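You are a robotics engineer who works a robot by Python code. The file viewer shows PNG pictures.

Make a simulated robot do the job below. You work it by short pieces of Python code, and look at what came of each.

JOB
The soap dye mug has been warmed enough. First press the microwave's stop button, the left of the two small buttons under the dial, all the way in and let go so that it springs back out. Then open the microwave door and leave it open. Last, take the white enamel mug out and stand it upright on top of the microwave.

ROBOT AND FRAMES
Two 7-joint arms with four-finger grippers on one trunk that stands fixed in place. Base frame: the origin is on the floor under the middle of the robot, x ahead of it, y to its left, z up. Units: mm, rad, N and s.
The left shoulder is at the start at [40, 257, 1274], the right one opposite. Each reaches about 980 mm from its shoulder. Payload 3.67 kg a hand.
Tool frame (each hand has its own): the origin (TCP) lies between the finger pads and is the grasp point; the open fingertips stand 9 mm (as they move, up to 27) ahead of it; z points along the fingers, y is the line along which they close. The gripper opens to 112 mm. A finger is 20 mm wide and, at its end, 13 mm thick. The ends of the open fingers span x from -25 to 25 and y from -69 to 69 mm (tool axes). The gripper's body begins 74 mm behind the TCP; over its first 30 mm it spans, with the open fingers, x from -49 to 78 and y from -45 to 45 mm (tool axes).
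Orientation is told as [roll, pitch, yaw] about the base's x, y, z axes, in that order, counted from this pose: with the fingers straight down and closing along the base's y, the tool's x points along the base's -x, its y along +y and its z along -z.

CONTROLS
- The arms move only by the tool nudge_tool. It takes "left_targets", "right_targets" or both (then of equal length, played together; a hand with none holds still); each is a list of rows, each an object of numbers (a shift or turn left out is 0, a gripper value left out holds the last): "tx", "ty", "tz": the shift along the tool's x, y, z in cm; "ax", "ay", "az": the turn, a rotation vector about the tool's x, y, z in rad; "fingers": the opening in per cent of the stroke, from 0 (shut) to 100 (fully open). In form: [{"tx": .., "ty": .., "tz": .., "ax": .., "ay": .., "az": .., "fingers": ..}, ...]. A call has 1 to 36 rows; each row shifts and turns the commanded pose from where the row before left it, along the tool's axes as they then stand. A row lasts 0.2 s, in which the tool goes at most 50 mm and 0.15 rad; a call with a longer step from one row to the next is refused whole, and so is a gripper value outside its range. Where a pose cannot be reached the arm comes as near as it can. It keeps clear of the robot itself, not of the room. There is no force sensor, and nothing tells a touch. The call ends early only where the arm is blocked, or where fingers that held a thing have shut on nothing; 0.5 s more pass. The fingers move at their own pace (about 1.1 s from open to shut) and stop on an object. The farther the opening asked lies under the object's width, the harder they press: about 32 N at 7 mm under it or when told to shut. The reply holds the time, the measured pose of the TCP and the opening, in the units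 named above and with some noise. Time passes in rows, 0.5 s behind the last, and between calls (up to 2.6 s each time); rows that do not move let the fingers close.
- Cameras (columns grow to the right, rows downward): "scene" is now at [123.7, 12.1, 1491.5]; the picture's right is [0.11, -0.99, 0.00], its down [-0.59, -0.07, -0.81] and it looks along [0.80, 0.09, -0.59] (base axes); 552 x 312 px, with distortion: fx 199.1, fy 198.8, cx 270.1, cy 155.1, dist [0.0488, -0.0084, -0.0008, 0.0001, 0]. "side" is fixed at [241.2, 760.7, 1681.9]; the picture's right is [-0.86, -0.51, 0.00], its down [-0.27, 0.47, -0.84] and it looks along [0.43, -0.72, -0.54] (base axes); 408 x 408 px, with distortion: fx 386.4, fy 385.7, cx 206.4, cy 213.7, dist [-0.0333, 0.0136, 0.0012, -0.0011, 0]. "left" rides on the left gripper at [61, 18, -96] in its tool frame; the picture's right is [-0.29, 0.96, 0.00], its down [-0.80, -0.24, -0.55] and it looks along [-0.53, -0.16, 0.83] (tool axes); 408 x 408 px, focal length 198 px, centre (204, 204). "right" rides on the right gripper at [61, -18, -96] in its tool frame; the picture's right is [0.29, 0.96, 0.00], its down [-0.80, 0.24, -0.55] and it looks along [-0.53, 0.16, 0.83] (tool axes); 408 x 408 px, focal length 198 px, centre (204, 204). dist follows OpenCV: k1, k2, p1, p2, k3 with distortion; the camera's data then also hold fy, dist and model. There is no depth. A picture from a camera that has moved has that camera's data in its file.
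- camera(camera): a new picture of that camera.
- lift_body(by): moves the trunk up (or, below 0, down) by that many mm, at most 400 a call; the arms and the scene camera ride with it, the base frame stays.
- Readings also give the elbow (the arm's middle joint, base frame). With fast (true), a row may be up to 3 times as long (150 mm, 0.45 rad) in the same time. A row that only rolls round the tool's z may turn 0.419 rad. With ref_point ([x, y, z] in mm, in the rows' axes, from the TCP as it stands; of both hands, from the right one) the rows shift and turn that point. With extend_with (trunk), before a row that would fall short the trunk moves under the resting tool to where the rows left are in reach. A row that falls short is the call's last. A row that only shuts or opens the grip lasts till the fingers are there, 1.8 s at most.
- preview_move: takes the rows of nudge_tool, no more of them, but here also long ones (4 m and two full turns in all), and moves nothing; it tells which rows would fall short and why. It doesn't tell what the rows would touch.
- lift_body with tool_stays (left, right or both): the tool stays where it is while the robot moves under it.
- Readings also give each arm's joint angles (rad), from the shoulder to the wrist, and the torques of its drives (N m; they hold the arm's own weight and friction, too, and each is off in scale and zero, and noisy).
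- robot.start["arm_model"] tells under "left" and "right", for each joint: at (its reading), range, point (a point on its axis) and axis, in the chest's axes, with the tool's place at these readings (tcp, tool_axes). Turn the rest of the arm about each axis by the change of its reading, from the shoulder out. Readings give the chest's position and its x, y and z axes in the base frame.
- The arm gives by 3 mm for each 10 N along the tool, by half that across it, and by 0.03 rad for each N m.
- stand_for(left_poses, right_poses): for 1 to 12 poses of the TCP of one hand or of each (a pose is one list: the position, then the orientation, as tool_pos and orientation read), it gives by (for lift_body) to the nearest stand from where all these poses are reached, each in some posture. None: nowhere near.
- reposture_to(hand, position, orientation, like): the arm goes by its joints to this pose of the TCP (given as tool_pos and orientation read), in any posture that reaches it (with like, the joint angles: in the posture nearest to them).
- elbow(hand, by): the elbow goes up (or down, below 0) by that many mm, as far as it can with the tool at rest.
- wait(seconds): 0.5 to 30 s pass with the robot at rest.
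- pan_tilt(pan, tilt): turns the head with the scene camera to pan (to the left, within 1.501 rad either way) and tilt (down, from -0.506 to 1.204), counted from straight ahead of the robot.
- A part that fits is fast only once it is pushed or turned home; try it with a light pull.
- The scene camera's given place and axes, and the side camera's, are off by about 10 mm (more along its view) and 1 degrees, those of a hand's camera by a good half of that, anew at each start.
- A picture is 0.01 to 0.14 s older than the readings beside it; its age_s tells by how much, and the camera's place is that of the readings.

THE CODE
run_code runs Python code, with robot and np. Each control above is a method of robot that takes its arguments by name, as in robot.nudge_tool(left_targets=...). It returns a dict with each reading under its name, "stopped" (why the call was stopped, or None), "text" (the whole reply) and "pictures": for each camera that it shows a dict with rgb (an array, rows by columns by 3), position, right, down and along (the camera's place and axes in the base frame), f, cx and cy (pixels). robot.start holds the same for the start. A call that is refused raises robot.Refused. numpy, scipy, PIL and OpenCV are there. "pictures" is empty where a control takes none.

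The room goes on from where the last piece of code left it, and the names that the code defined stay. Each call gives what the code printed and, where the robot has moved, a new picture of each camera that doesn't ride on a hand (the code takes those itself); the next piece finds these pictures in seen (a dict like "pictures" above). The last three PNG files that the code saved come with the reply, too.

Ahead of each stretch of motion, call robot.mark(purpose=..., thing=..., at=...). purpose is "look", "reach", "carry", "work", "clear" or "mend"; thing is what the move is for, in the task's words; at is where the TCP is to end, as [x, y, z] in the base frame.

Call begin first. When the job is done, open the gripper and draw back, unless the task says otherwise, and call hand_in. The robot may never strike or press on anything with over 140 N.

Request:
begin()

```text
The code runs in /workdir/runs/start0.
clock: 0.0
left_tool_pos: [348.7, 252.5, 1422.5]
left_orientation: [0.002, 0.002, 0.001]
left_opening: 112.1
left_joint angles: [0.031, 2.304, 0.712, 1.939, -0.592, 1.806, -2.374]
left_joint torques: [9.07, 8.09, 6.96, -8.32, 0.01, 0.0, -0.06]
left_elbow: [55.2, 504.7, 1525.8]
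right_tool_pos: [345.8, -64.9, 1408.4]
right_orientation: [0.001, 0.003, 0.002]
right_opening: 112.1
right_joint angles: [2.1, 0.562, -1.196, 1.854, -0.894, 2.009, -1.604]
right_joint torques: [14.54, -0.31, 8.54, -6.48, 0.11, -0.08, 0.03]
right_elbow: [306.9, -419.1, 1441.9]
trunk travel left (down, up): [-395.0, 119.0]
chest position: [4.4, 0.7, 1273.9]
chest axes: [[1.0, 0.0004, -0.0032], [-0.0004, 1.0, -0.0007], [0.0032, 0.0007, 1.0]]
head pan, tilt: [0.11, 0.632]
at 0 s; pictures: scene, side
```

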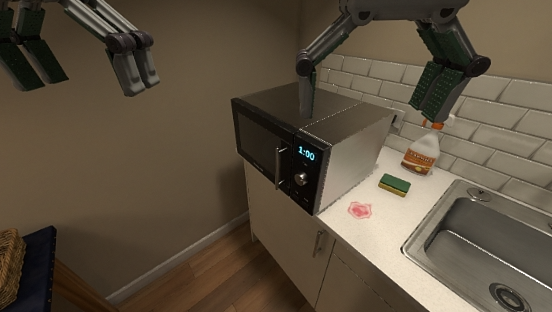

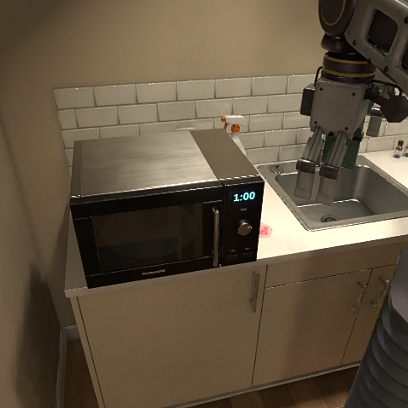

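```python
import numpy as np, cv2, json
from PIL import Image
print(robot.start.keys())
print(json.dumps(robot.start['arm_model'],default=lambda o:o.tolist()))
P=robot.start['pictures']
for k,v in P.items():
    print(k,{a:b for a,b in v.items() if a!='rgb'})
def save(p,name,s=3,box=None):
    im=p['rgb'] if isinstance(p,dict) else p
    if box: im=im[box[1]:box[3],box[0]:box[2]]
    im=cv2.resize(np.ascontiguousarray(im),None,fx=s,fy=s,interpolation=cv2.INTER_CUBIC)
    Image.fromarray(im).save(name)
save(P['scene'],'a.png',6,(210,60,430,240))
save(P['side'],'b.png',5,(50,110,290,310))
L=robot.camera(camera='left');R=robot.camera(camera='right')
print(L['text'])
save(np.hstack([L['pictures']['left']['rgb'],R['pictures']['right']['rgb']]),'c.png',2)
```

```text
dict_keys(['stopped', 'text', 'clock', 'left_tool_pos', 'left_orientation', 'left_opening', 'left_joint angles', 'left_joint torques', 'left_elbow', 'right_tool_pos', 'right_orientation', 'right_opening', 'right_joint angles', 'right_joint torques', 'right_elbow', 'trunk travel left (down, up)', 'chest position', 'chest axes', 'head pan, tilt', 'pictures', 'arm_model'])
{"left": {"at": [0.03211, 2.30418, 0.71192, 1.93906, -0.59202, 1.80589, -2.37347], "range": [[-1.15192, 2.96706], [-0.40143, 2.56563], [-2.56563, 2.56563], [0.03491, 2.51327], [-2.86234, 2.86234], [-2.00713, 2.00713], [-3.00197, 3.00197]], "point": [[35.9, 180.2, 1.2], [35.9, 255.6, 1.2], [33.4, 333.9, 71.8], [51.5, 502.4, 253.1], [148.7, 433.4, 309.4], [338.4, 249.8, 373.6], [338.7, 249.9, 318.6]], "axis": [[0.0, -1.0, -0.0007], [0.9994, 0.0, 0.0353], [0.0237, -0.7425, -0.6695], [0.6728, 0.5072, -0.5387], [-0.6984, 0.6756, -0.2362], [0.6945, 0.7195, 0.0043], [-0.0054, -0.0008, 1.0]], "slides": [false, false, false, false, false, false, false], "tcp":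 [339.6, 250.0, 152.1], "tool_axes": [[-1.0, -0.0004, -0.0054], [-0.0004, 1.0, 0.0008], [0.0054, 0.0008, -1.0]]}, "right": {"at": [2.10033, 0.5613, -1.19503, 1.85406, -0.89291, 2.00905, -1.60343], "range": [[-1.15192, 2.96706], [-0.40143, 2.56563], [-2.56563, 2.56563], [0.03491, 2.51327], [-2.86234, 2.86234], [-2.00713, 2.00713], [-3.00197, 3.00197]], "point": [[35.9, -182.0, 0.9], [35.9, -257.5, 0.9], [112.8, -313.6, 46.1], [300.0, -419.2, 170.2], [328.2, -313.0, 243.1], [335.5, -67.2, 358.7], [335.8, -67.2, 303.7]], "axis": [[0.0, -1.0, -0.0007], [0.5079, 0.0006, -0.8614], [0.7293, -0.5326, 0.4295], [-0.6407, -0.3112, 0.7019], [0.0268, 0.9046, 0.4255], [-0.9995, 0.0319, -0.0047], [0.0048, 0.001, -1.0]], "slides": [false, false, false, false, false, false, false], "tcp": [336.6, -67.0, 137.2], "tool_axes": [[-1.0, -0.0007, -0.0048], [-0.0007, 1.0, 0.001], [0.0048, 0.001, -1.0]]}}
scene {'position': array([ 123.7,   12.1, 1491.5]), 'right': array([ 1.109e-01, -9.938e-01,  4.000e-04]), 'down': array([-0.5896, -0.0661, -0.805 ]), 'along': array([ 0.8   ,  0.089 , -0.5933]), 'f': 199.1, 'cx': 270.1, 'cy': 155.1, 'fy': 198.8, 'dist': array([ 0.0488, -0.0084, -0.0008,  0.0001,  0.    ]), 'model': 'radial', 'age_s': 0.047}
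right {'position': array([ 284.3,  -81.3, 1504.4]), 'right': array([-0.2889,  0.9574,  0.0017]), 'down': array([0.7979, 0.2397, 0.5531]), 'along': array([ 0.5291,  0.1611, -0.8332]), 'f': 197.6, 'cx': 204.0, 'cy': 204.0, 'age_s': 0.046}
left {'position': array([ 288.6,  271. , 1518.1]), 'right': array([ 0.2878,  0.9577, -0.0018]), 'down': array([ 0.7978, -0.2387,  0.5537]), 'along': array([ 0.5299, -0.1607, -0.8328]), 'f': 197.6, 'cx': 204.0, 'cy': 204.0, 'age_s': 0.039}
side {'position': array([ 241.2,  760.7, 1681.9]), 'right': array([-0.861 , -0.5086,  0.    ]), 'down': array([-0.2748,  0.4652, -0.8415]), 'along': array([ 0.428 , -0.7245, -0.5403]), 'f': 386.4, 'cx': 206.4, 'cy': 213.7, 'fy': 385.7, 'dist': array([-0.0333,  0.0136,  0.0012, -0.0011,  0.    ]), 'model': 'radial', 'age_s': 0.047}
taken
at 0 s; pictures: a.png, b.png, c.png
```

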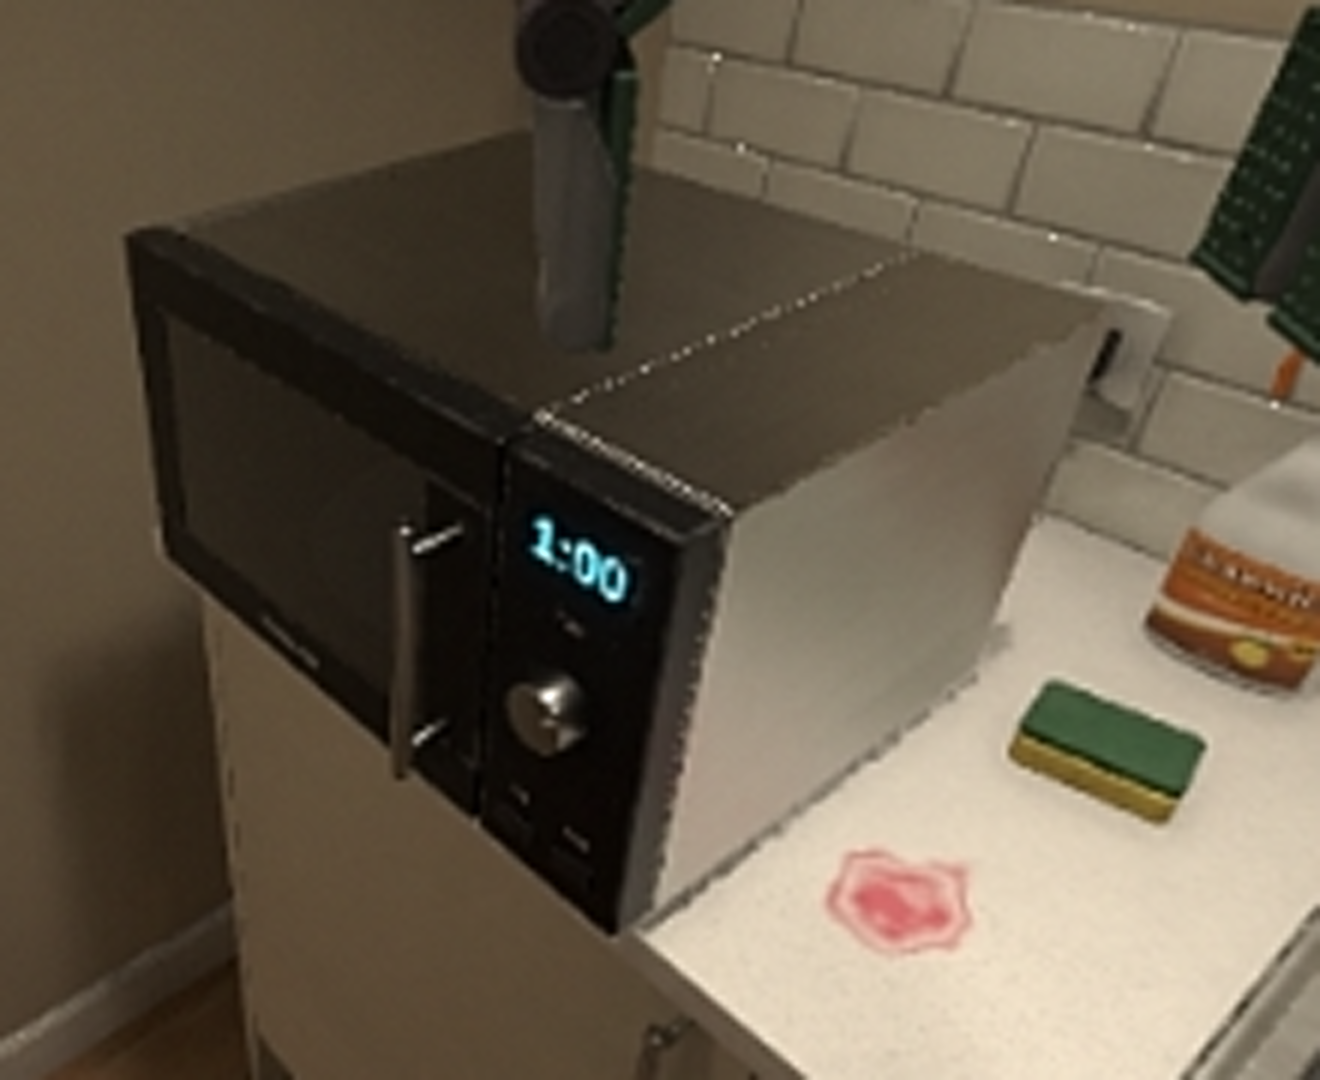

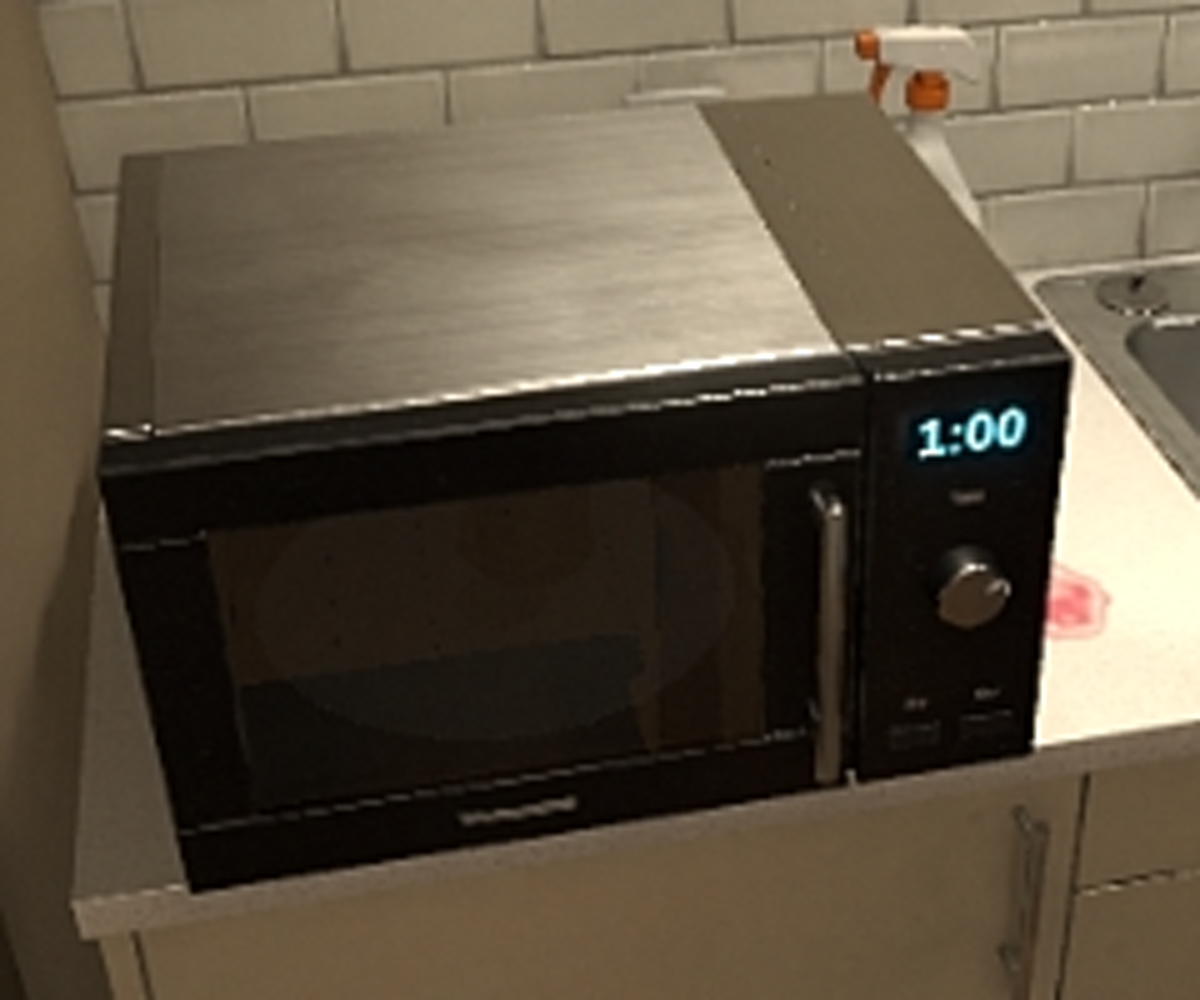

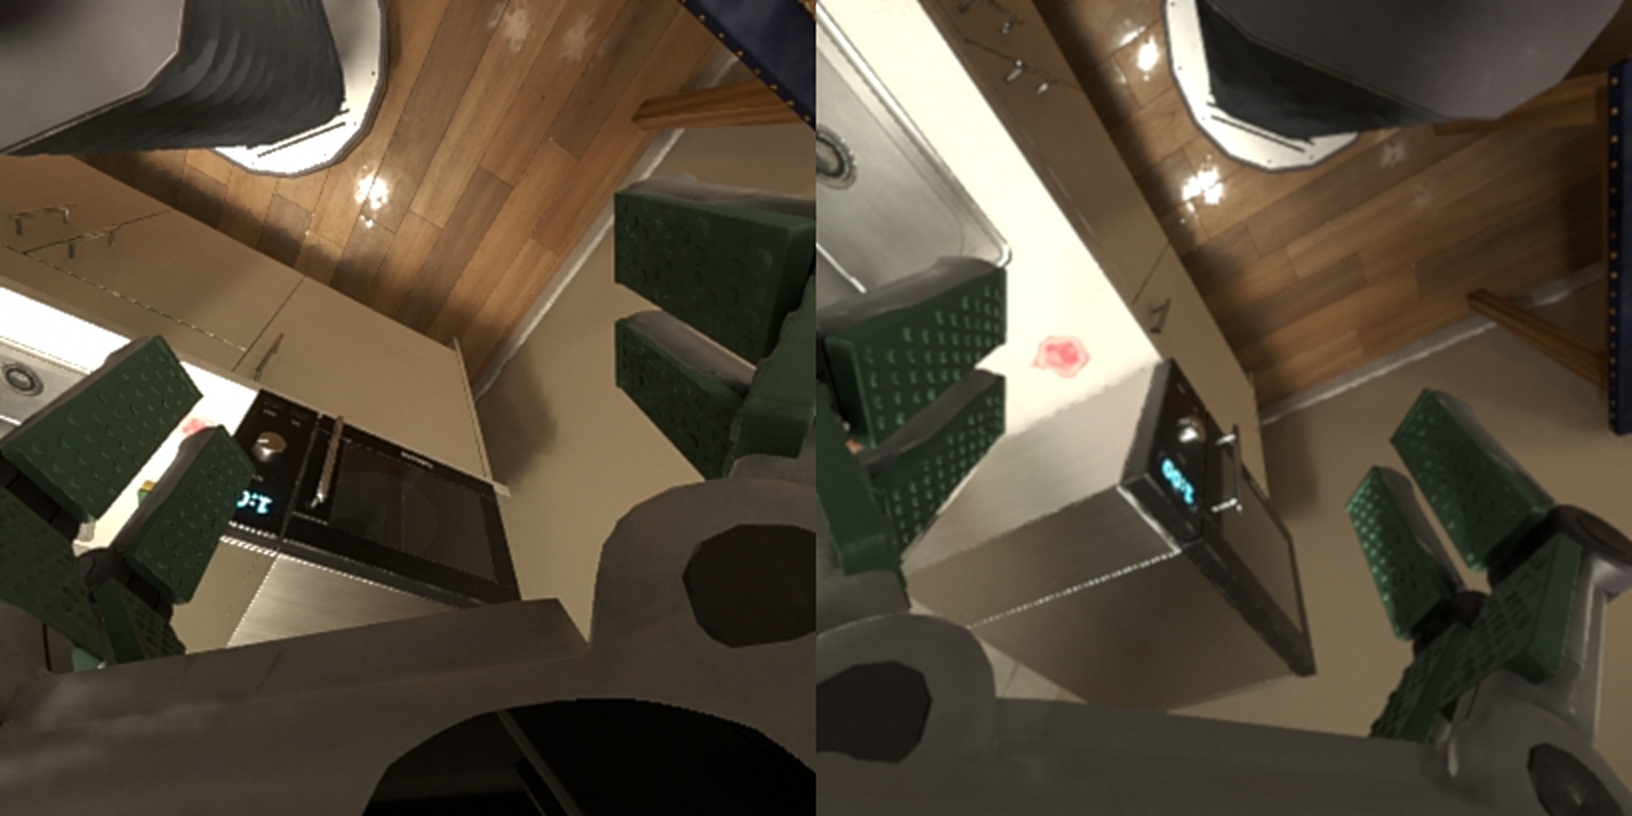

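```python
from scipy.spatial.transform import Rotation as Rot
from scipy.optimize import least_squares
np.set_printoptions(precision=3,suppress=True,linewidth=160)
def cam(name,n=1):
    ps=[robot.camera(camera=name)['pictures'][name] for _ in range(n)]
    p=dict(ps[-1]); p['f32']=np.mean([q['rgb'].astype(np.float32) for q in ps],0); p['rgb']=p['f32'].round().astype(np.uint8)
    for k in ('position','right','down','along'): p[k]=np.mean([q[k] for q in ps],0)
    return p
def K(p): return np.array([[p['f'],0,p['cx']],[0,p.get('fy',p['f']),p['cy']],[0,0,1.]])
def Rc(p): return np.array([p['right'],p['down'],p['along']],float)
def ray(p,uv):
    d=np.array(p.get('dist',np.zeros(5)),float)
    x=cv2.undistortPoints(np.array([[uv]],float),K(p),d)[0,0]
    v=Rc(p).T@np.array([x[0],x[1],1]); return np.array(p['position'],float),v/np.linalg.norm(v)
def proj(p,X):
    X=np.atleast_2d(np.array(X,float)); Y=(X-p['position'])@Rc(p).T
    return cv2.projectPoints(Y,np.zeros(3),np.zeros(3),K(p),np.array(p.get('dist',np.zeros(5)),float))[0][:,0]
def tri(obs):
    A=np.zeros((3,3));b=np.zeros(3);rs=[ray(p,uv) for p,uv in obs]
    for o,v in rs:
        M=np.eye(3)-np.outer(v,v);A+=M;b+=M@o
    X=np.linalg.solve(A,b)
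    return X,[round(float(np.linalg.norm(np.cross(X-o,v))),1) for o,v in rs]
def hit(p,uv,p0,n):
    o,v=ray(p,uv);return o+v*np.dot(np.array(p0)-o,n)/np.dot(v,n)
def zoom(p,name,s,box=None,g=1.0,gain=1.0,pts=None):
    im=p.get('f32',p['rgb']).astype(np.float32)
    if box is None: box=(0,0,im.shape[1],im.shape[0])
    im=im[box[1]:box[3],box[0]:box[2]]
    im=cv2.resize(np.ascontiguousarray(im),None,fx=s,fy=s,interpolation=cv2.INTER_CUBIC)
    im=(np.clip(im*gain/255,0,1)**g*255).astype(np.uint8)
    if pts is not None:
        for u in proj(p,pts):
            if np.all(np.abs(u)<5000): cv2.circle(im,(int((u[0]-box[0])*s),int((u[1]-box[1])*s)),3,(255,0,0),-1)
    if name: Image.fromarray(im).save(name)
    return im
S0=cam('scene',8);D0=cam('side',8);L0=cam('left',8);R0=cam('right',8)
zoom(L0,'a.png',7,(90,170,280,330),0.6)
zoom(R0,'b.png',6,(30,160,270,370),0.6)
zoom(D0,'c.png',7,(65,170,275,295),0.5)
sc=lambda x,y:(210+x/6,60+y/6); sd=lambda x,y:(50+x/5,110+y/5)
F={'FTL':((127,238),(100,473)),'FTR':((685,540),(1070,358)),'FBR':((612,933),(1032,752)),'FBL':((165,555),(192,892)),'BTR':((1113,297),(870,95)),'BTL':((525,130),(122,157)),'ht':((405,530),(833,505)),'hb':((400,775),(826,782)),'dial':((535,718),(973,597)),'stop':((513,825),(915,733)),'stain':((900,903),(1070,600))}
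for k,(a,b) in F.items(): print(k,*tri([(S0,sc(*a)),(D0,sd(*b))]))
```

```text
FTL [ 909.474  257.717 1196.243] [13.2, 13.2]
FTR [ 561.782  -81.462 1203.062] [7.3, 7.3]
FBR [561.304 -82.843 936.993] [8.2, 8.2]
FBL [908.971 257.277 927.293] [12.9, 12.9]
BTR [ 824.948 -346.107 1211.154] [8.2, 8.2]
BTL [1183.927  -14.66  1200.791] [15.8, 15.8]
ht [ 631.583   42.607 1154.431] [9.9, 9.9]
hb [632.622  42.087 973.925] [8.5, 8.5]
dial [ 583.413  -29.169 1074.003] [8.2, 8.2]
stop [610.652 -26.502 967.033] [11.1, 11.1]
stain [ 608.856 -249.946  928.89 ] [8.6, 8.6]
at 0 s; pictures: a.png, b.png, c.png
```

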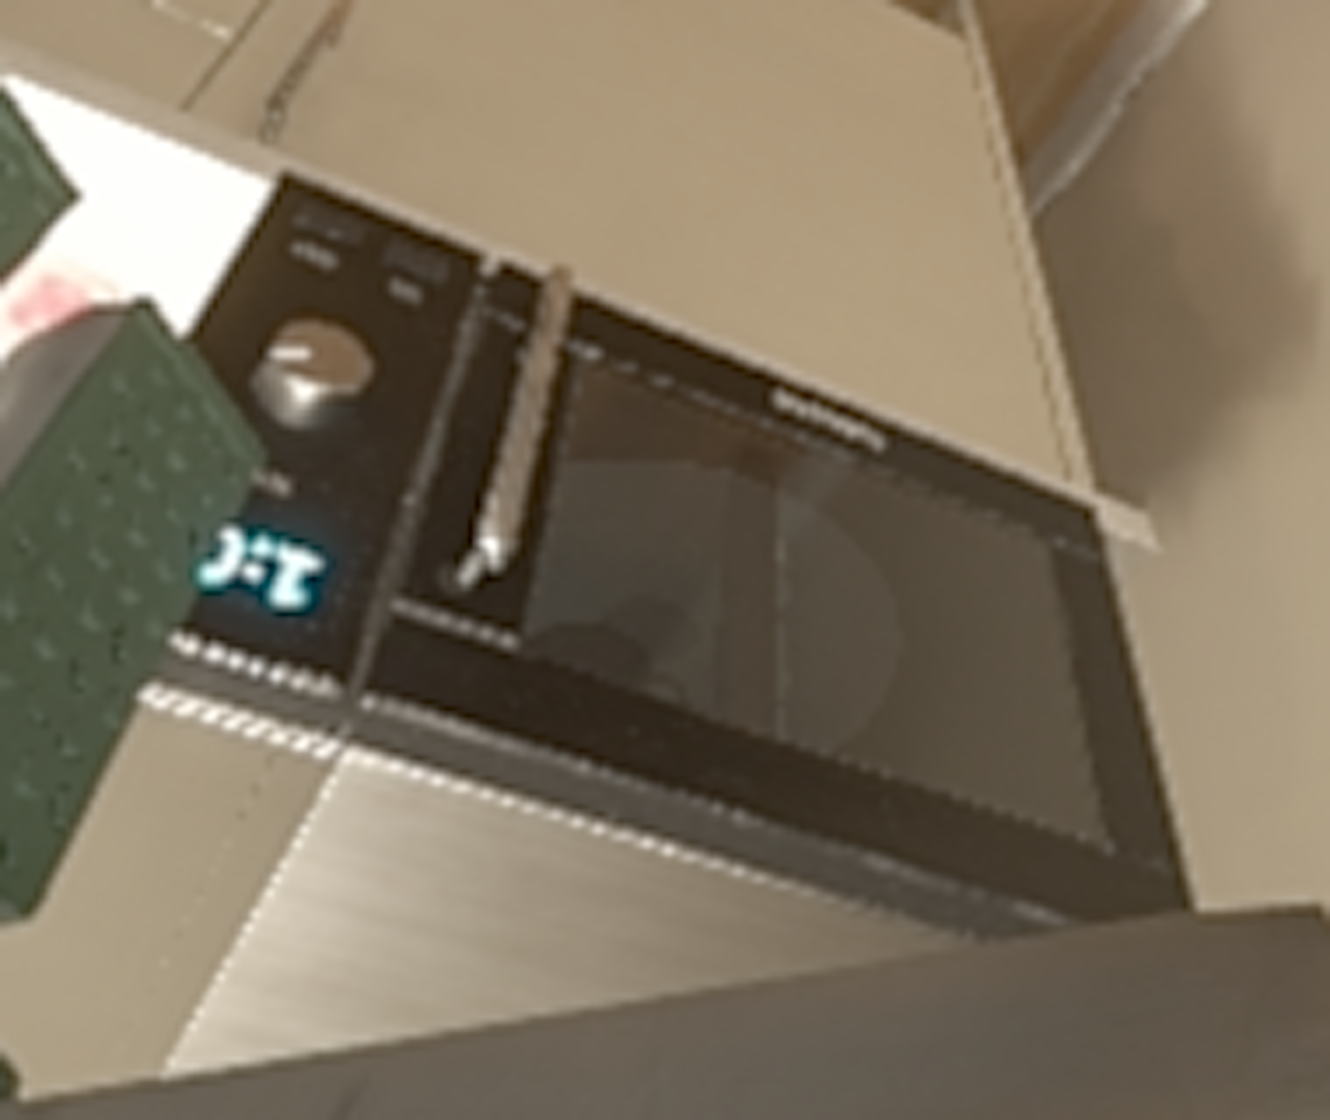

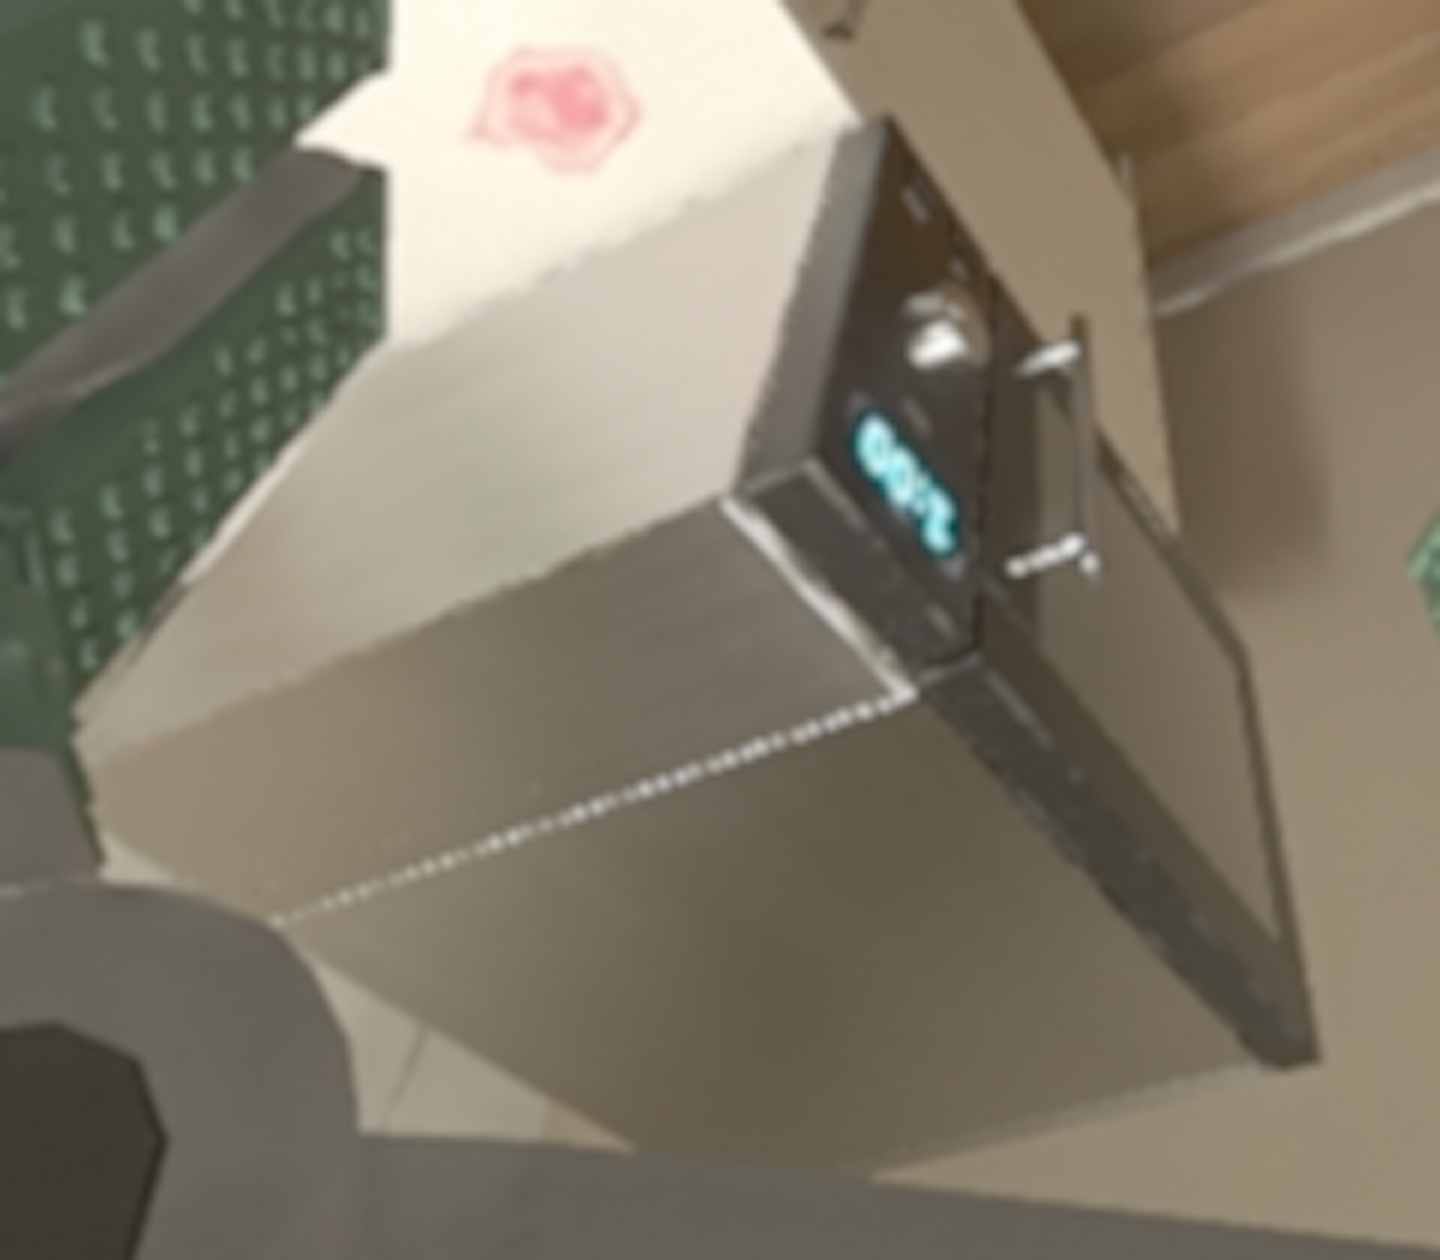

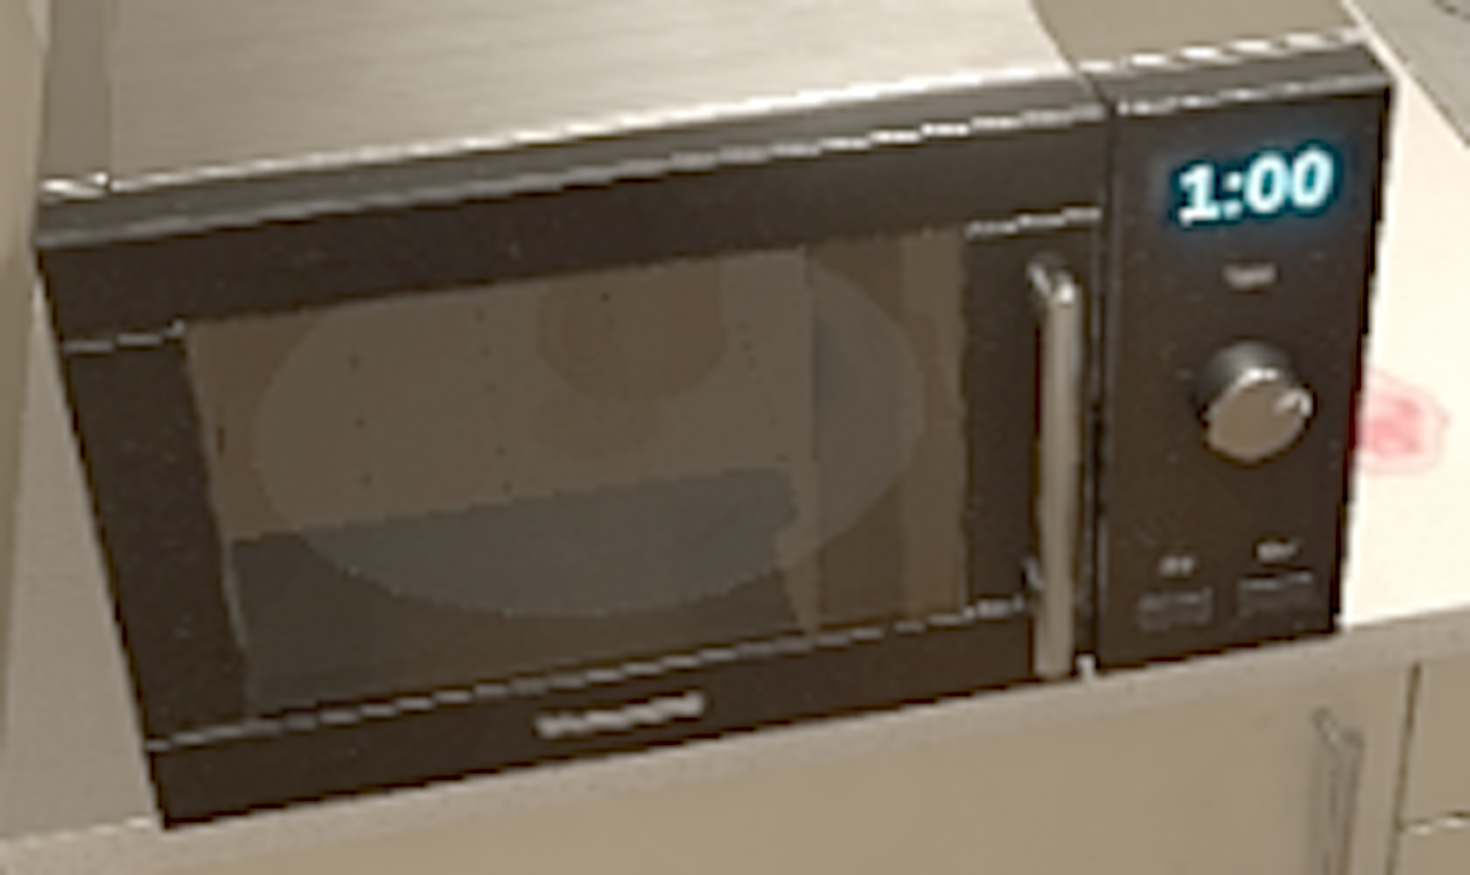

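```python
Z=lambda s,x0,y0:(lambda x,y:(x0+x/s,y0+y/s))
def mk(z,d): return {k:z(*v) for k,v in d.items()}
OBS=[]
OBS.append(('scene',S0,mk(sc,{**{k:v[0] for k,v in F.items()},'gt':(503,443),'gb':(478,820),'sf':(540,415),'sb':(920,253),'stopL':(519,795),'startL':(575,838),'logo':(290,643)})))
o=mk(Z(7,65,170),dict(FTL=(35,247),FTR=(1393,82),FBR=(1338,630),FBL=(165,829),gb=(1087,672),gt=(1110,110),sf=(1083,68),ht=(1062,287),hb=(1052,673),dial=(1257,417),stopL=(1177,565),startL=(1277,549),stop=(1177,610),start=(1277,595),logo=(620,716)))
o.update(mk(sd,dict(sb=(697,104),BTR=(870,95),BTL=(122,157),stain=(1070,600))))
OBS.append(('side',D0,o))
OBS.append(('left',L0,mk(Z(7,90,170),dict(FBR=(283,173),FBL=(1093,510),gb=(492,260),gt=(355,697),ht=(497,550),hb=(560,272),dial=(322,355),stopL=(405,291),startL=(315,257),stop=(417,260),start=(328,225),logo=(830,420),sf=(342,752)))))
OBS.append(('right',R0,mk(Z(6,30,160),dict(FBR=(887,115),FTR=(810,463),FTL=(1320,1058),FBL=(1245,648),gt=(977,655),sf=(912,692),ht=(1092,565),hb=(1078,318),stain=(560,108),startL=(917,203),stopL=(960,270),sb=(275,920)))))
par0=dict(x=561,y=-82,z=935,th=0.773,W=486,H=268,D=375,g=110,t=25,dz=2,hu=137,hn=40,ht=220,hb=40,du=55,dn=22,dzz=138,su=75,tu=35,bz=32,lz=50,lu=300,lgz=15,stu=-80,stn=-150,stz=-10)
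def model(q):
    return dict(FBR=(0,0,0),FTR=(0,0,q['H']),FBL=(q['W'],0,0),FTL=(q['W'],0,q['H']),BTR=(0,-q['D'],q['H']+q['dz']),BTL=(q['W'],-q['D'],q['H']+q['dz']),gt=(q['g'],0,q['H']),gb=(q['g'],0,0),sf=(q['g'],-q['t'],q['H']+q['dz']),sb=(q['g'],-q['D'],q['H']+q['dz']),ht=(q['hu'],q['hn'],q['ht']),hb=(q['hu'],q['hn'],q['hb']),dial=(q['du'],q['dn'],q['dzz']),stop=(q['su'],3,q['bz']),start=(q['tu'],3,q['bz']),stopL=(q['su'],0,q['lz']),startL=(q['tu'],0,q['lz']),logo=(q['lu'],0,q['lgz']),stain=(q['stu'],q['stn'],q['stz']))
CN=['scene','side','left','right']
def corr(p,e):
    p=dict(p);R=Rc(p);p['position']=np.array(p['position'])+R.T@e[:3]
    R2=Rot.from_rotvec(e[3:]).as_matrix()@R
    p['right'],p['down'],p['along']=R2;return p
def Rz(a): return Rot.from_rotvec([0,0,a]).as_matrix()
def BA(par0,model,OBS,verbose=True):
    keys=list(par0)
    def unpack(x): return dict(zip(keys,x)),{c:x[len(keys)+6*i:len(keys)+6*i+6] for i,c in enumerate(CN)}
    def res(x,show=False):
        q,E=unpack(x);M=model(q);r=[]
        for c,p,ob in OBS:
            X=np.array([M[k] for k in ob])@Rz(q['th']).T+[q['x'],q['y'],q['z']]
            d=proj(corr(p,E[c]),X)-np.array(list(ob.values()))
            if show: print(c,{k:tuple(v.round(1).tolist()) for k,v in zip(ob,d) if np.linalg.norm(v)>0.8},'rms',np.sqrt((d**2).mean()).round(2))
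            r+=list(d.ravel()/0.5)
        for c in CN:
            s=1 if c in('scene','side') else 0.55
            r+=list(E[c]/(s*np.array([6,6,10,.011,.011,.011])))
        r+=[(q[k]-par0[k])/200 for k in keys]
        return np.array(r)
    x0=np.r_[list(par0.values()),np.zeros(24)]
    s=least_squares(res,x0,x_scale='jac',loss='soft_l1',f_scale=2)
    q,E=unpack(s.x);sd_=np.sqrt(np.diag(np.linalg.inv(s.jac.T@s.jac)))
    if verbose:
        res(s.x,True);print({k:(round(float(q[k]),3 if k=='th' else 1),round(float(sd_[i]),3 if k=='th' else 1)) for i,k in enumerate(keys)});print(E)
    return q,E
Q,E=BA(par0,model,OBS)
def W(m): return np.array(m,float)@Rz(Q['th']).T+[Q['x'],Q['y'],Q['z']]
def Mw(X): return (np.array(X,float)-[Q['x'],Q['y'],Q['z']])@Rz(Q['th'])
for k,v in model(Q).items(): print(k,W(v))
print('shoulders',Mw([40,257,1274]),Mw([40,-257,1274]),Mw([0,0,0]))
Sc=corr(S0,E['scene'])
for uv in [(110,306),(248,220)]: print('wall',Mw(hit(Sc,uv,[0,0,0],[0,0,1])))
zoom(S0,'a.png',3,None,0.6);zoom(D0,'b.png',3,None,0.6)
```

```text
scene {'BTR': (-0.7, 1.2), 'BTL': (-1.3, -0.1), 'gb': (-0.6, -0.5), 'sb': (1.0, -0.3)} rms 0.46
side {'gt': (-0.8, 0.4), 'sb': (1.3, 0.4), 'BTR': (-0.7, -0.7)} rms 0.41
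left {'gt': (0.8, -0.1), 'sf': (-1.3, -0.0)} rms 0.38
right {'startL': (-0.5, 0.9), 'sb': (-0.8, 0.1)} rms 0.39
{'x': (563.2, 4.4), 'y': (-75.1, 3.6), 'z': (939.2, 7.0), 'th': (0.787, 0.004), 'W': (482.8, 5.1), 'H': (266.0, 3.1), 'D': (373.7, 4.7), 'g': (112.4, 1.4), 't': (27.0, 1.4), 'dz': (5.8, 1.1), 'hu': (138.3, 1.6), 'hn': (38.7, 1.1), 'ht': (217.5, 2.9), 'hb': (39.2, 1.9), 'du': (53.4, 1.2), 'dn': (21.9, 2.1), 'dzz': (135.7, 2.7), 'su': (75.4, 1.2), 'tu': (31.7, 1.0), 'bz': (28.0, 1.4), 'lz': (49.3, 1.3), 'lu': (305.7, 3.4), 'lgz': (18.2, 1.6), 'stu': (-83.7, 1.6), 'stn': (-154.2, 3.4), 'stz': (-10.0, 3.3)}
{'scene': array([ 0.352, -0.902, -4.601, -0.018,  0.008, -0.002]), 'side': array([-2.871,  0.356,  0.949,  0.009, -0.001,  0.005]), 'left': array([ 0.059,  5.499,  4.022,  0.011, -0.003,  0.001]), 'right': array([ 2.325, -5.783, -2.865, -0.007, -0.004,  0.   ])}
FBR [563.213 -75.092 939.151]
FTR [ 563.213  -75.092 1205.105]
FBL [903.944 266.983 939.151]
FTL [ 903.944  266.983 1205.105]
BTR [ 827.988 -338.826 1210.894]
BTL [1168.719    3.248 1210.894]
gt [ 642.542    4.55  1205.105]
gb [642.542   4.55  939.151]
sf [ 661.663  -14.497 1210.894]
sb [ 907.317 -259.185 1210.894]
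ht [ 633.402   50.188 1156.649]
hb [633.402  50.188 978.301]
dial [ 585.399  -21.818 1074.865]
stop [614.298 -19.554 967.107]
start [583.471 -50.503 967.107]
stopL [616.424 -21.671 988.499]
startL [585.596 -52.62  988.499]
logo [778.932 141.478 957.373]
stain [ 613.388 -243.205  929.199]
shoulders [-133.953  605.057  334.849] [-498.12   242.32   334.849] [-344.265  452.028 -939.151]
wall [ 761.796  840.973 -939.151]
wall [ 746.948 -156.699 -939.151]
at 0 s; pictures: a.png, b.png
```

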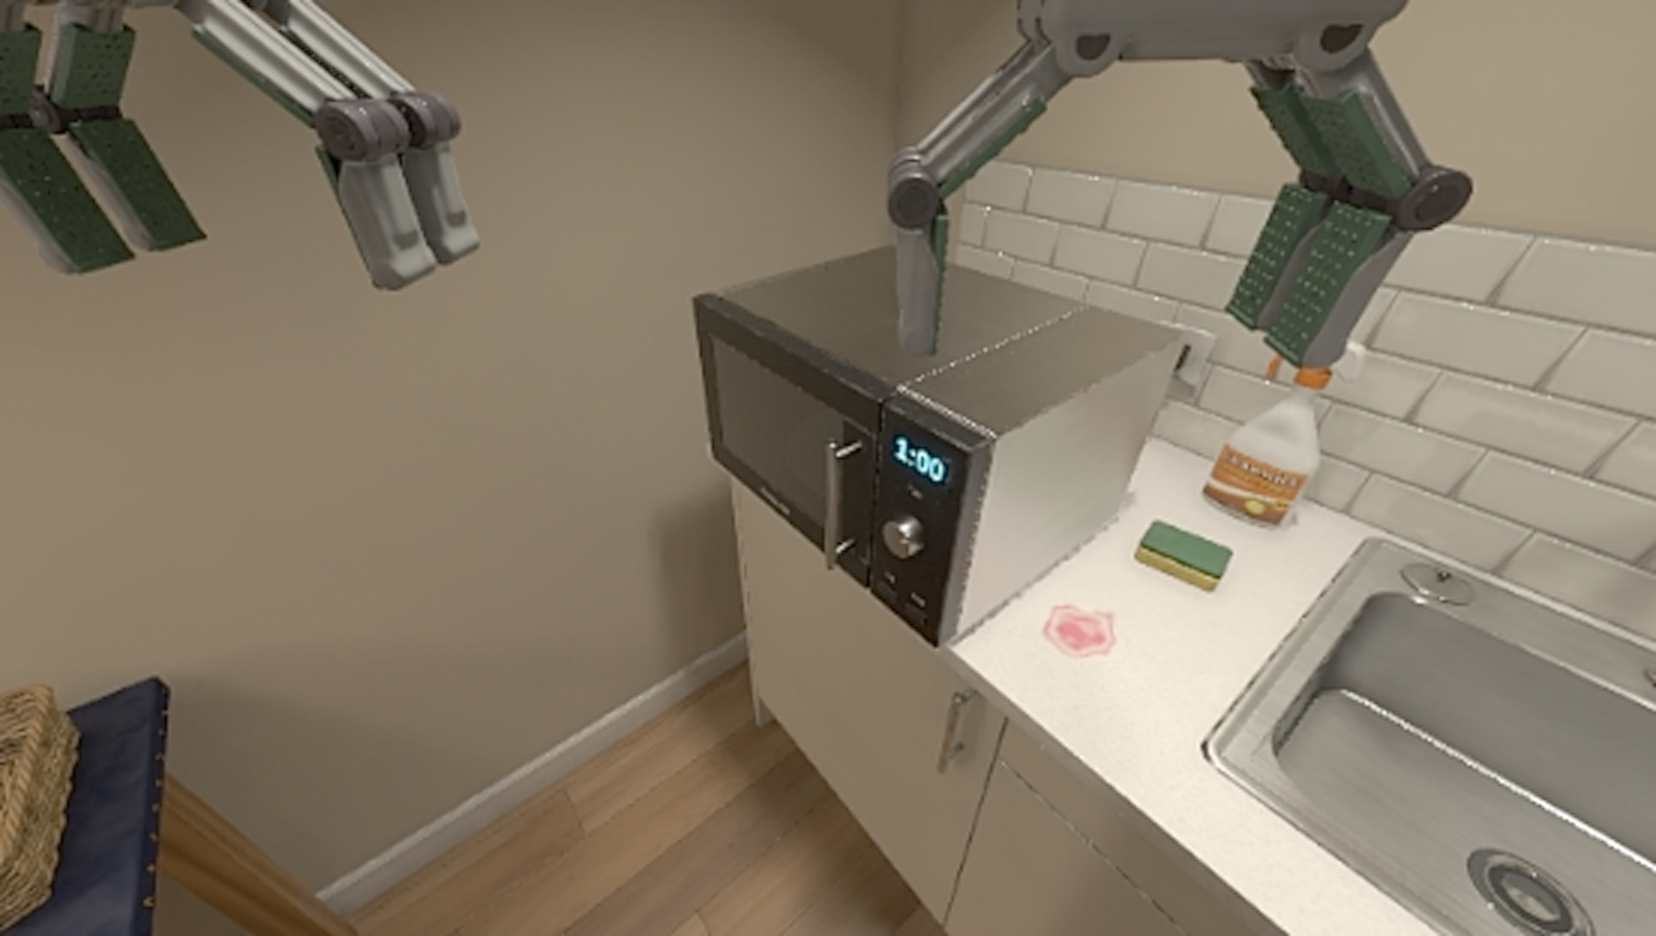

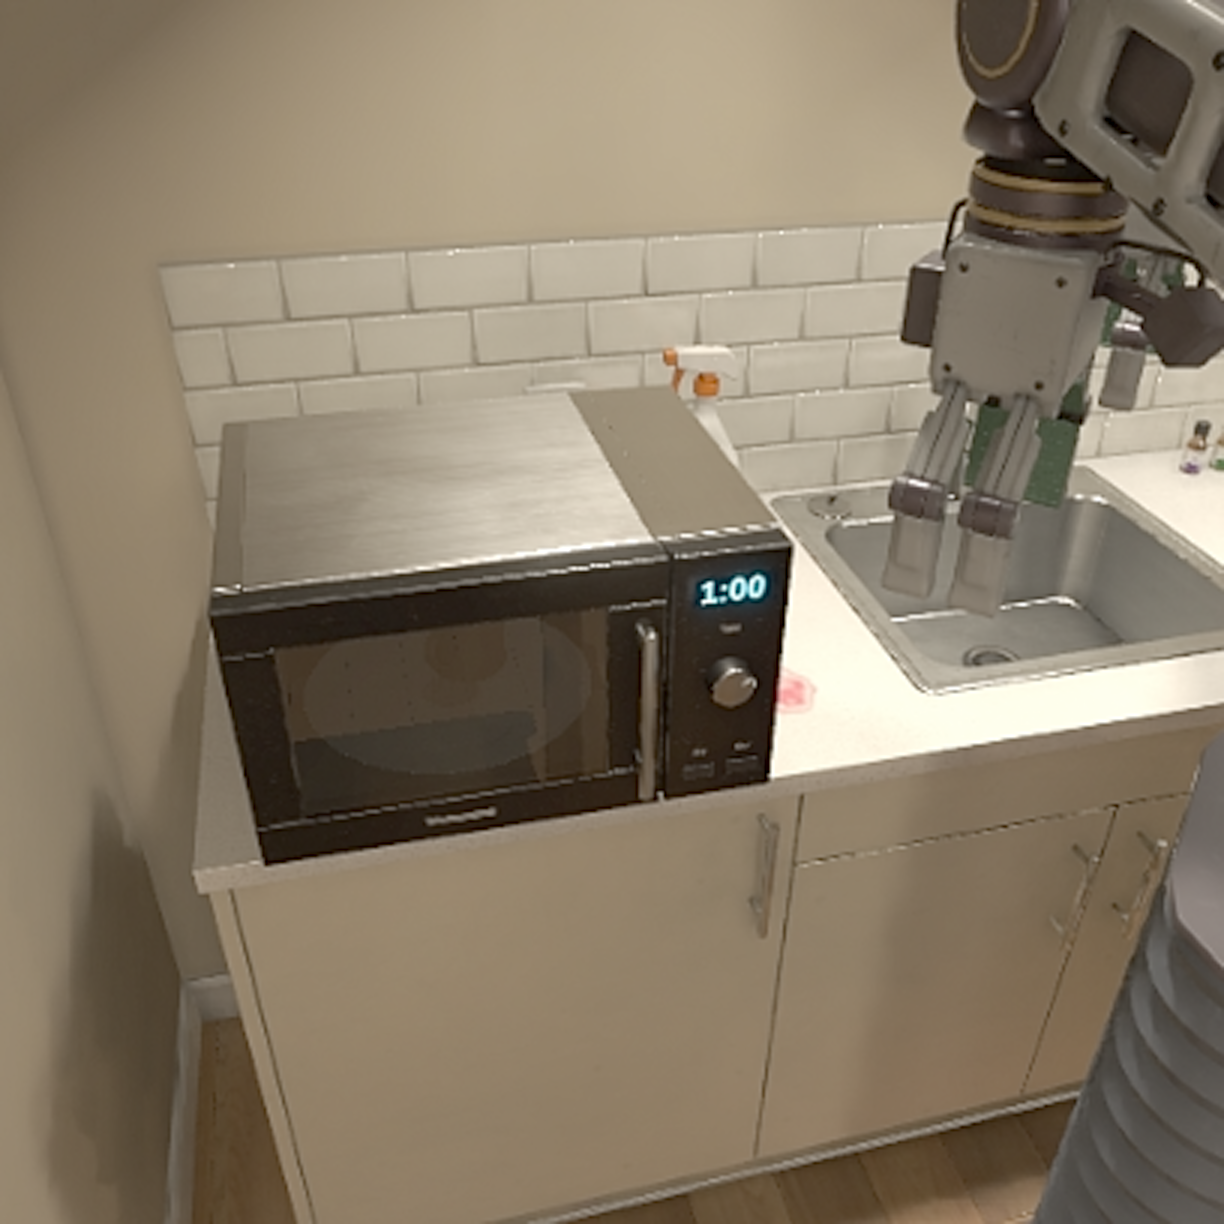

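```python
AM=robot.start['arm_model']['left']
st=robot.start
def fk(q,st_=None,all_=False):
    st_=st_ or st
    R=np.eye(3);t=np.zeros(3);pts=[]
    for i in range(7):
        a=np.array(AM['axis'][i]);a=a/np.linalg.norm(a);p=np.array(AM['point'][i])
        pts.append(R@p+t)
        Ri=Rot.from_rotvec(a*(q[i]-AM['at'][i])).as_matrix()
        t=R@(p-Ri@p)+t;R=R@Ri
    C=np.array(st_['chest axes']).T;c=np.array(st_['chest position'])
    T=C@(R@np.array(AM['tcp'])+t)+c;RT=C@R@np.array(AM['tool_axes']).T
    if all_: return T,RT,np.array(pts)@C.T+c
    return T,RT
RB=np.diag([-1.,1,-1])
def o2R(o): return Rot.from_euler('xyz',o).as_matrix()@RB
def R2o(R): return Rot.from_matrix(R@RB).as_euler('xyz')
def handR(phi,pitch,roll=0):
    phi,pitch=np.radians([phi,pitch])
    z=np.array([np.sin(phi)*np.cos(pitch),-np.cos(phi)*np.cos(pitch),-np.sin(pitch)])
    x=np.array([0,0,1.])-z*z[2];x/=np.linalg.norm(x)
    return Rz(Q['th'])@np.array([x,np.cross(z,x),z]).T@Rz(np.radians(roll))
rng=np.array(AM['range'])
def ik(p,R,q0,w=0.02):
    def r(q):
        T,RT=fk(q);return np.r_[(T-p)/100,Rot.from_matrix(RT@R.T).as_rotvec()*3,w*(q-q0)]
    s=least_squares(r,np.clip(q0,rng[:,0]+.02,rng[:,1]-.02),bounds=(rng[:,0]+.01,rng[:,1]-.01))
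    return s.x,np.linalg.norm(s.fun[:6])*100
q0=np.array(st['left_joint angles'])
print(fk(q0,all_=True))
print('stool corner',tri([(Sc,(53.3,226)),(corr(R0,E['right']),(398,216))]))
Lc=corr(L0,E['left']);Dc=corr(D0,E['side']);Rcc=corr(R0,E['right'])
for p,uv in [(Lc,Z(7,90,170)(5,75)),(Lc,Z(7,90,170)(275,178)),(Rcc,Z(6,30,160)(780,0)),(Sc,sc(635,937)),(Sc,sc(800,1075)),(Dc,sd(1040,748)),(Dc,sd(75,902))]: print('counter edge',Mw(hit(p,uv,W([0,0,-10]),[0,0,1])))
print('mug base',[Mw(hit(Dc,Z(7,65,170)(*uv),W([0,0,38]),[0,0,1])) for uv in [(540,330),(728,320),(640,400)]])
print('mug base',[Mw(hit(Lc,Z(7,90,170)(*uv),W([0,0,38]),[0,0,1])) for uv in [(590,622),(648,665)]])
print('plate',[Mw(hit(Dc,Z(7,65,170)(*uv),W([0,0,38]),[0,0,1])) for uv in [(255,450),(925,400),(600,618)]])
Rt=o2R(st['left_orientation']);Tt=np.array(st['left_tool_pos'])
tips=np.array([[x,y,9] for x in(-25,-5,5,25) for y in(-56,56)])
zoom(L0,'a.png',4,(0,60,408,340),0.6,pts=tips@Rt.T+Tt)
zoom(Lc,'b.png',4,(0,60,408,340),0.6,pts=tips@Rt.T+Tt)
mid=rng.mean(1)
for nm,m,ph,pi in [('pre',(50,120,60),15,25),('btn',(70,35,18),15,25),('hand',(138,39,130),30,0),('open',(535,330,130),0,0),('mugpre',(250,80,100),0,15),('mug',(250,-200,85),0,15),('top',(250,-120,320),0,15)]:
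    q,e=ik(W(m),handR(ph,pi),mid);print(nm,q,round(e,2),Mw(fk(q,all_=True)[2][3]),fk(q,all_=True)[2][3])
```

```text
(array([ 344.534,  250.97 , 1424.438]), array([[-1.   , -0.   ,  0.001],
       [-0.   ,  1.   , -0.   ],
       [-0.001, -0.   , -1.   ]]), array([[  40.232,  180.915, 1274.859],
       [  40.202,  256.315, 1274.806],
       [  37.975,  334.676, 1345.348],
       [  56.788,  503.342, 1526.422],
       [ 154.251,  434.43 , 1582.375],
       [ 344.29 ,  250.959, 1645.943],
       [ 344.353,  251.012, 1590.942]]))
stool corner (array([546.723, 974.129, 752.982]), [3.1, 3.1])
counter edge [-132.656  -16.308  -10.   ]
counter edge [ -2.827 -11.899 -10.   ]
counter edge [-76.957 -18.528 -10.   ]
counter edge [ -4.618 -15.704 -10.   ]
counter edge [-111.72   -16.362  -10.   ]
counter edge [ -9.874 -11.991 -10.   ]
counter edge [547.15  -17.654 -10.   ]
mug base [array([ 305.889, -254.507,   38.   ]), array([ 219.083, -241.539,   38.   ]), array([ 268.693, -186.541,   38.   ])]
mug base [array([ 250.741, -186.976,   38.   ]), array([ 296.643, -205.85 ,   38.   ])]
plate [array([ 438.147, -189.685,   38.   ]), array([ 144.136, -155.361,   38.   ]), array([306.401, -38.559,  38.   ])]
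pre [-0.289 -0.18  -0.229  2.296 -2.852  1.007 -0.523] 13.21 [-231.935  603.017   -3.569] [-27.702 186.14  935.581]
btn [ 0.982  0.738 -1.519  1.997 -0.052 -0.787 -1.834] 0.05 [182.365 587.944 180.491] [ 275.354  469.033 1119.642]
hand [ 0.702  0.71  -1.176  2.02  -0.613 -0.898 -1.649] 0.05 [149.101 612.65  125.334] [ 234.375  462.902 1064.485]
open [ 0.587  0.945 -0.345  0.919 -0.572  1.126 -1.641] 0.06 [164.787 698.881 173.662] [ 184.35   534.87  1112.813]
mugpre [ 0.747  0.984 -0.981  1.776 -1.54   0.245 -0.487] 0.1 [175.922 686.602 188.59 ] [ 200.909  534.093 1127.741]
mug [ 1.145  0.125 -1.131  0.673 -1.057  0.332 -1.123] 0.07 [106.705 383.461 202.528] [ 366.835  271.122 1141.678]
top [ 1.394  0.51  -1.187  1.287 -1.677  0.502 -0.131] 0.07 [193.561 481.273 291.156] [ 358.831  401.686 1230.306]
at 0 s; pictures: a.png, b.png
```

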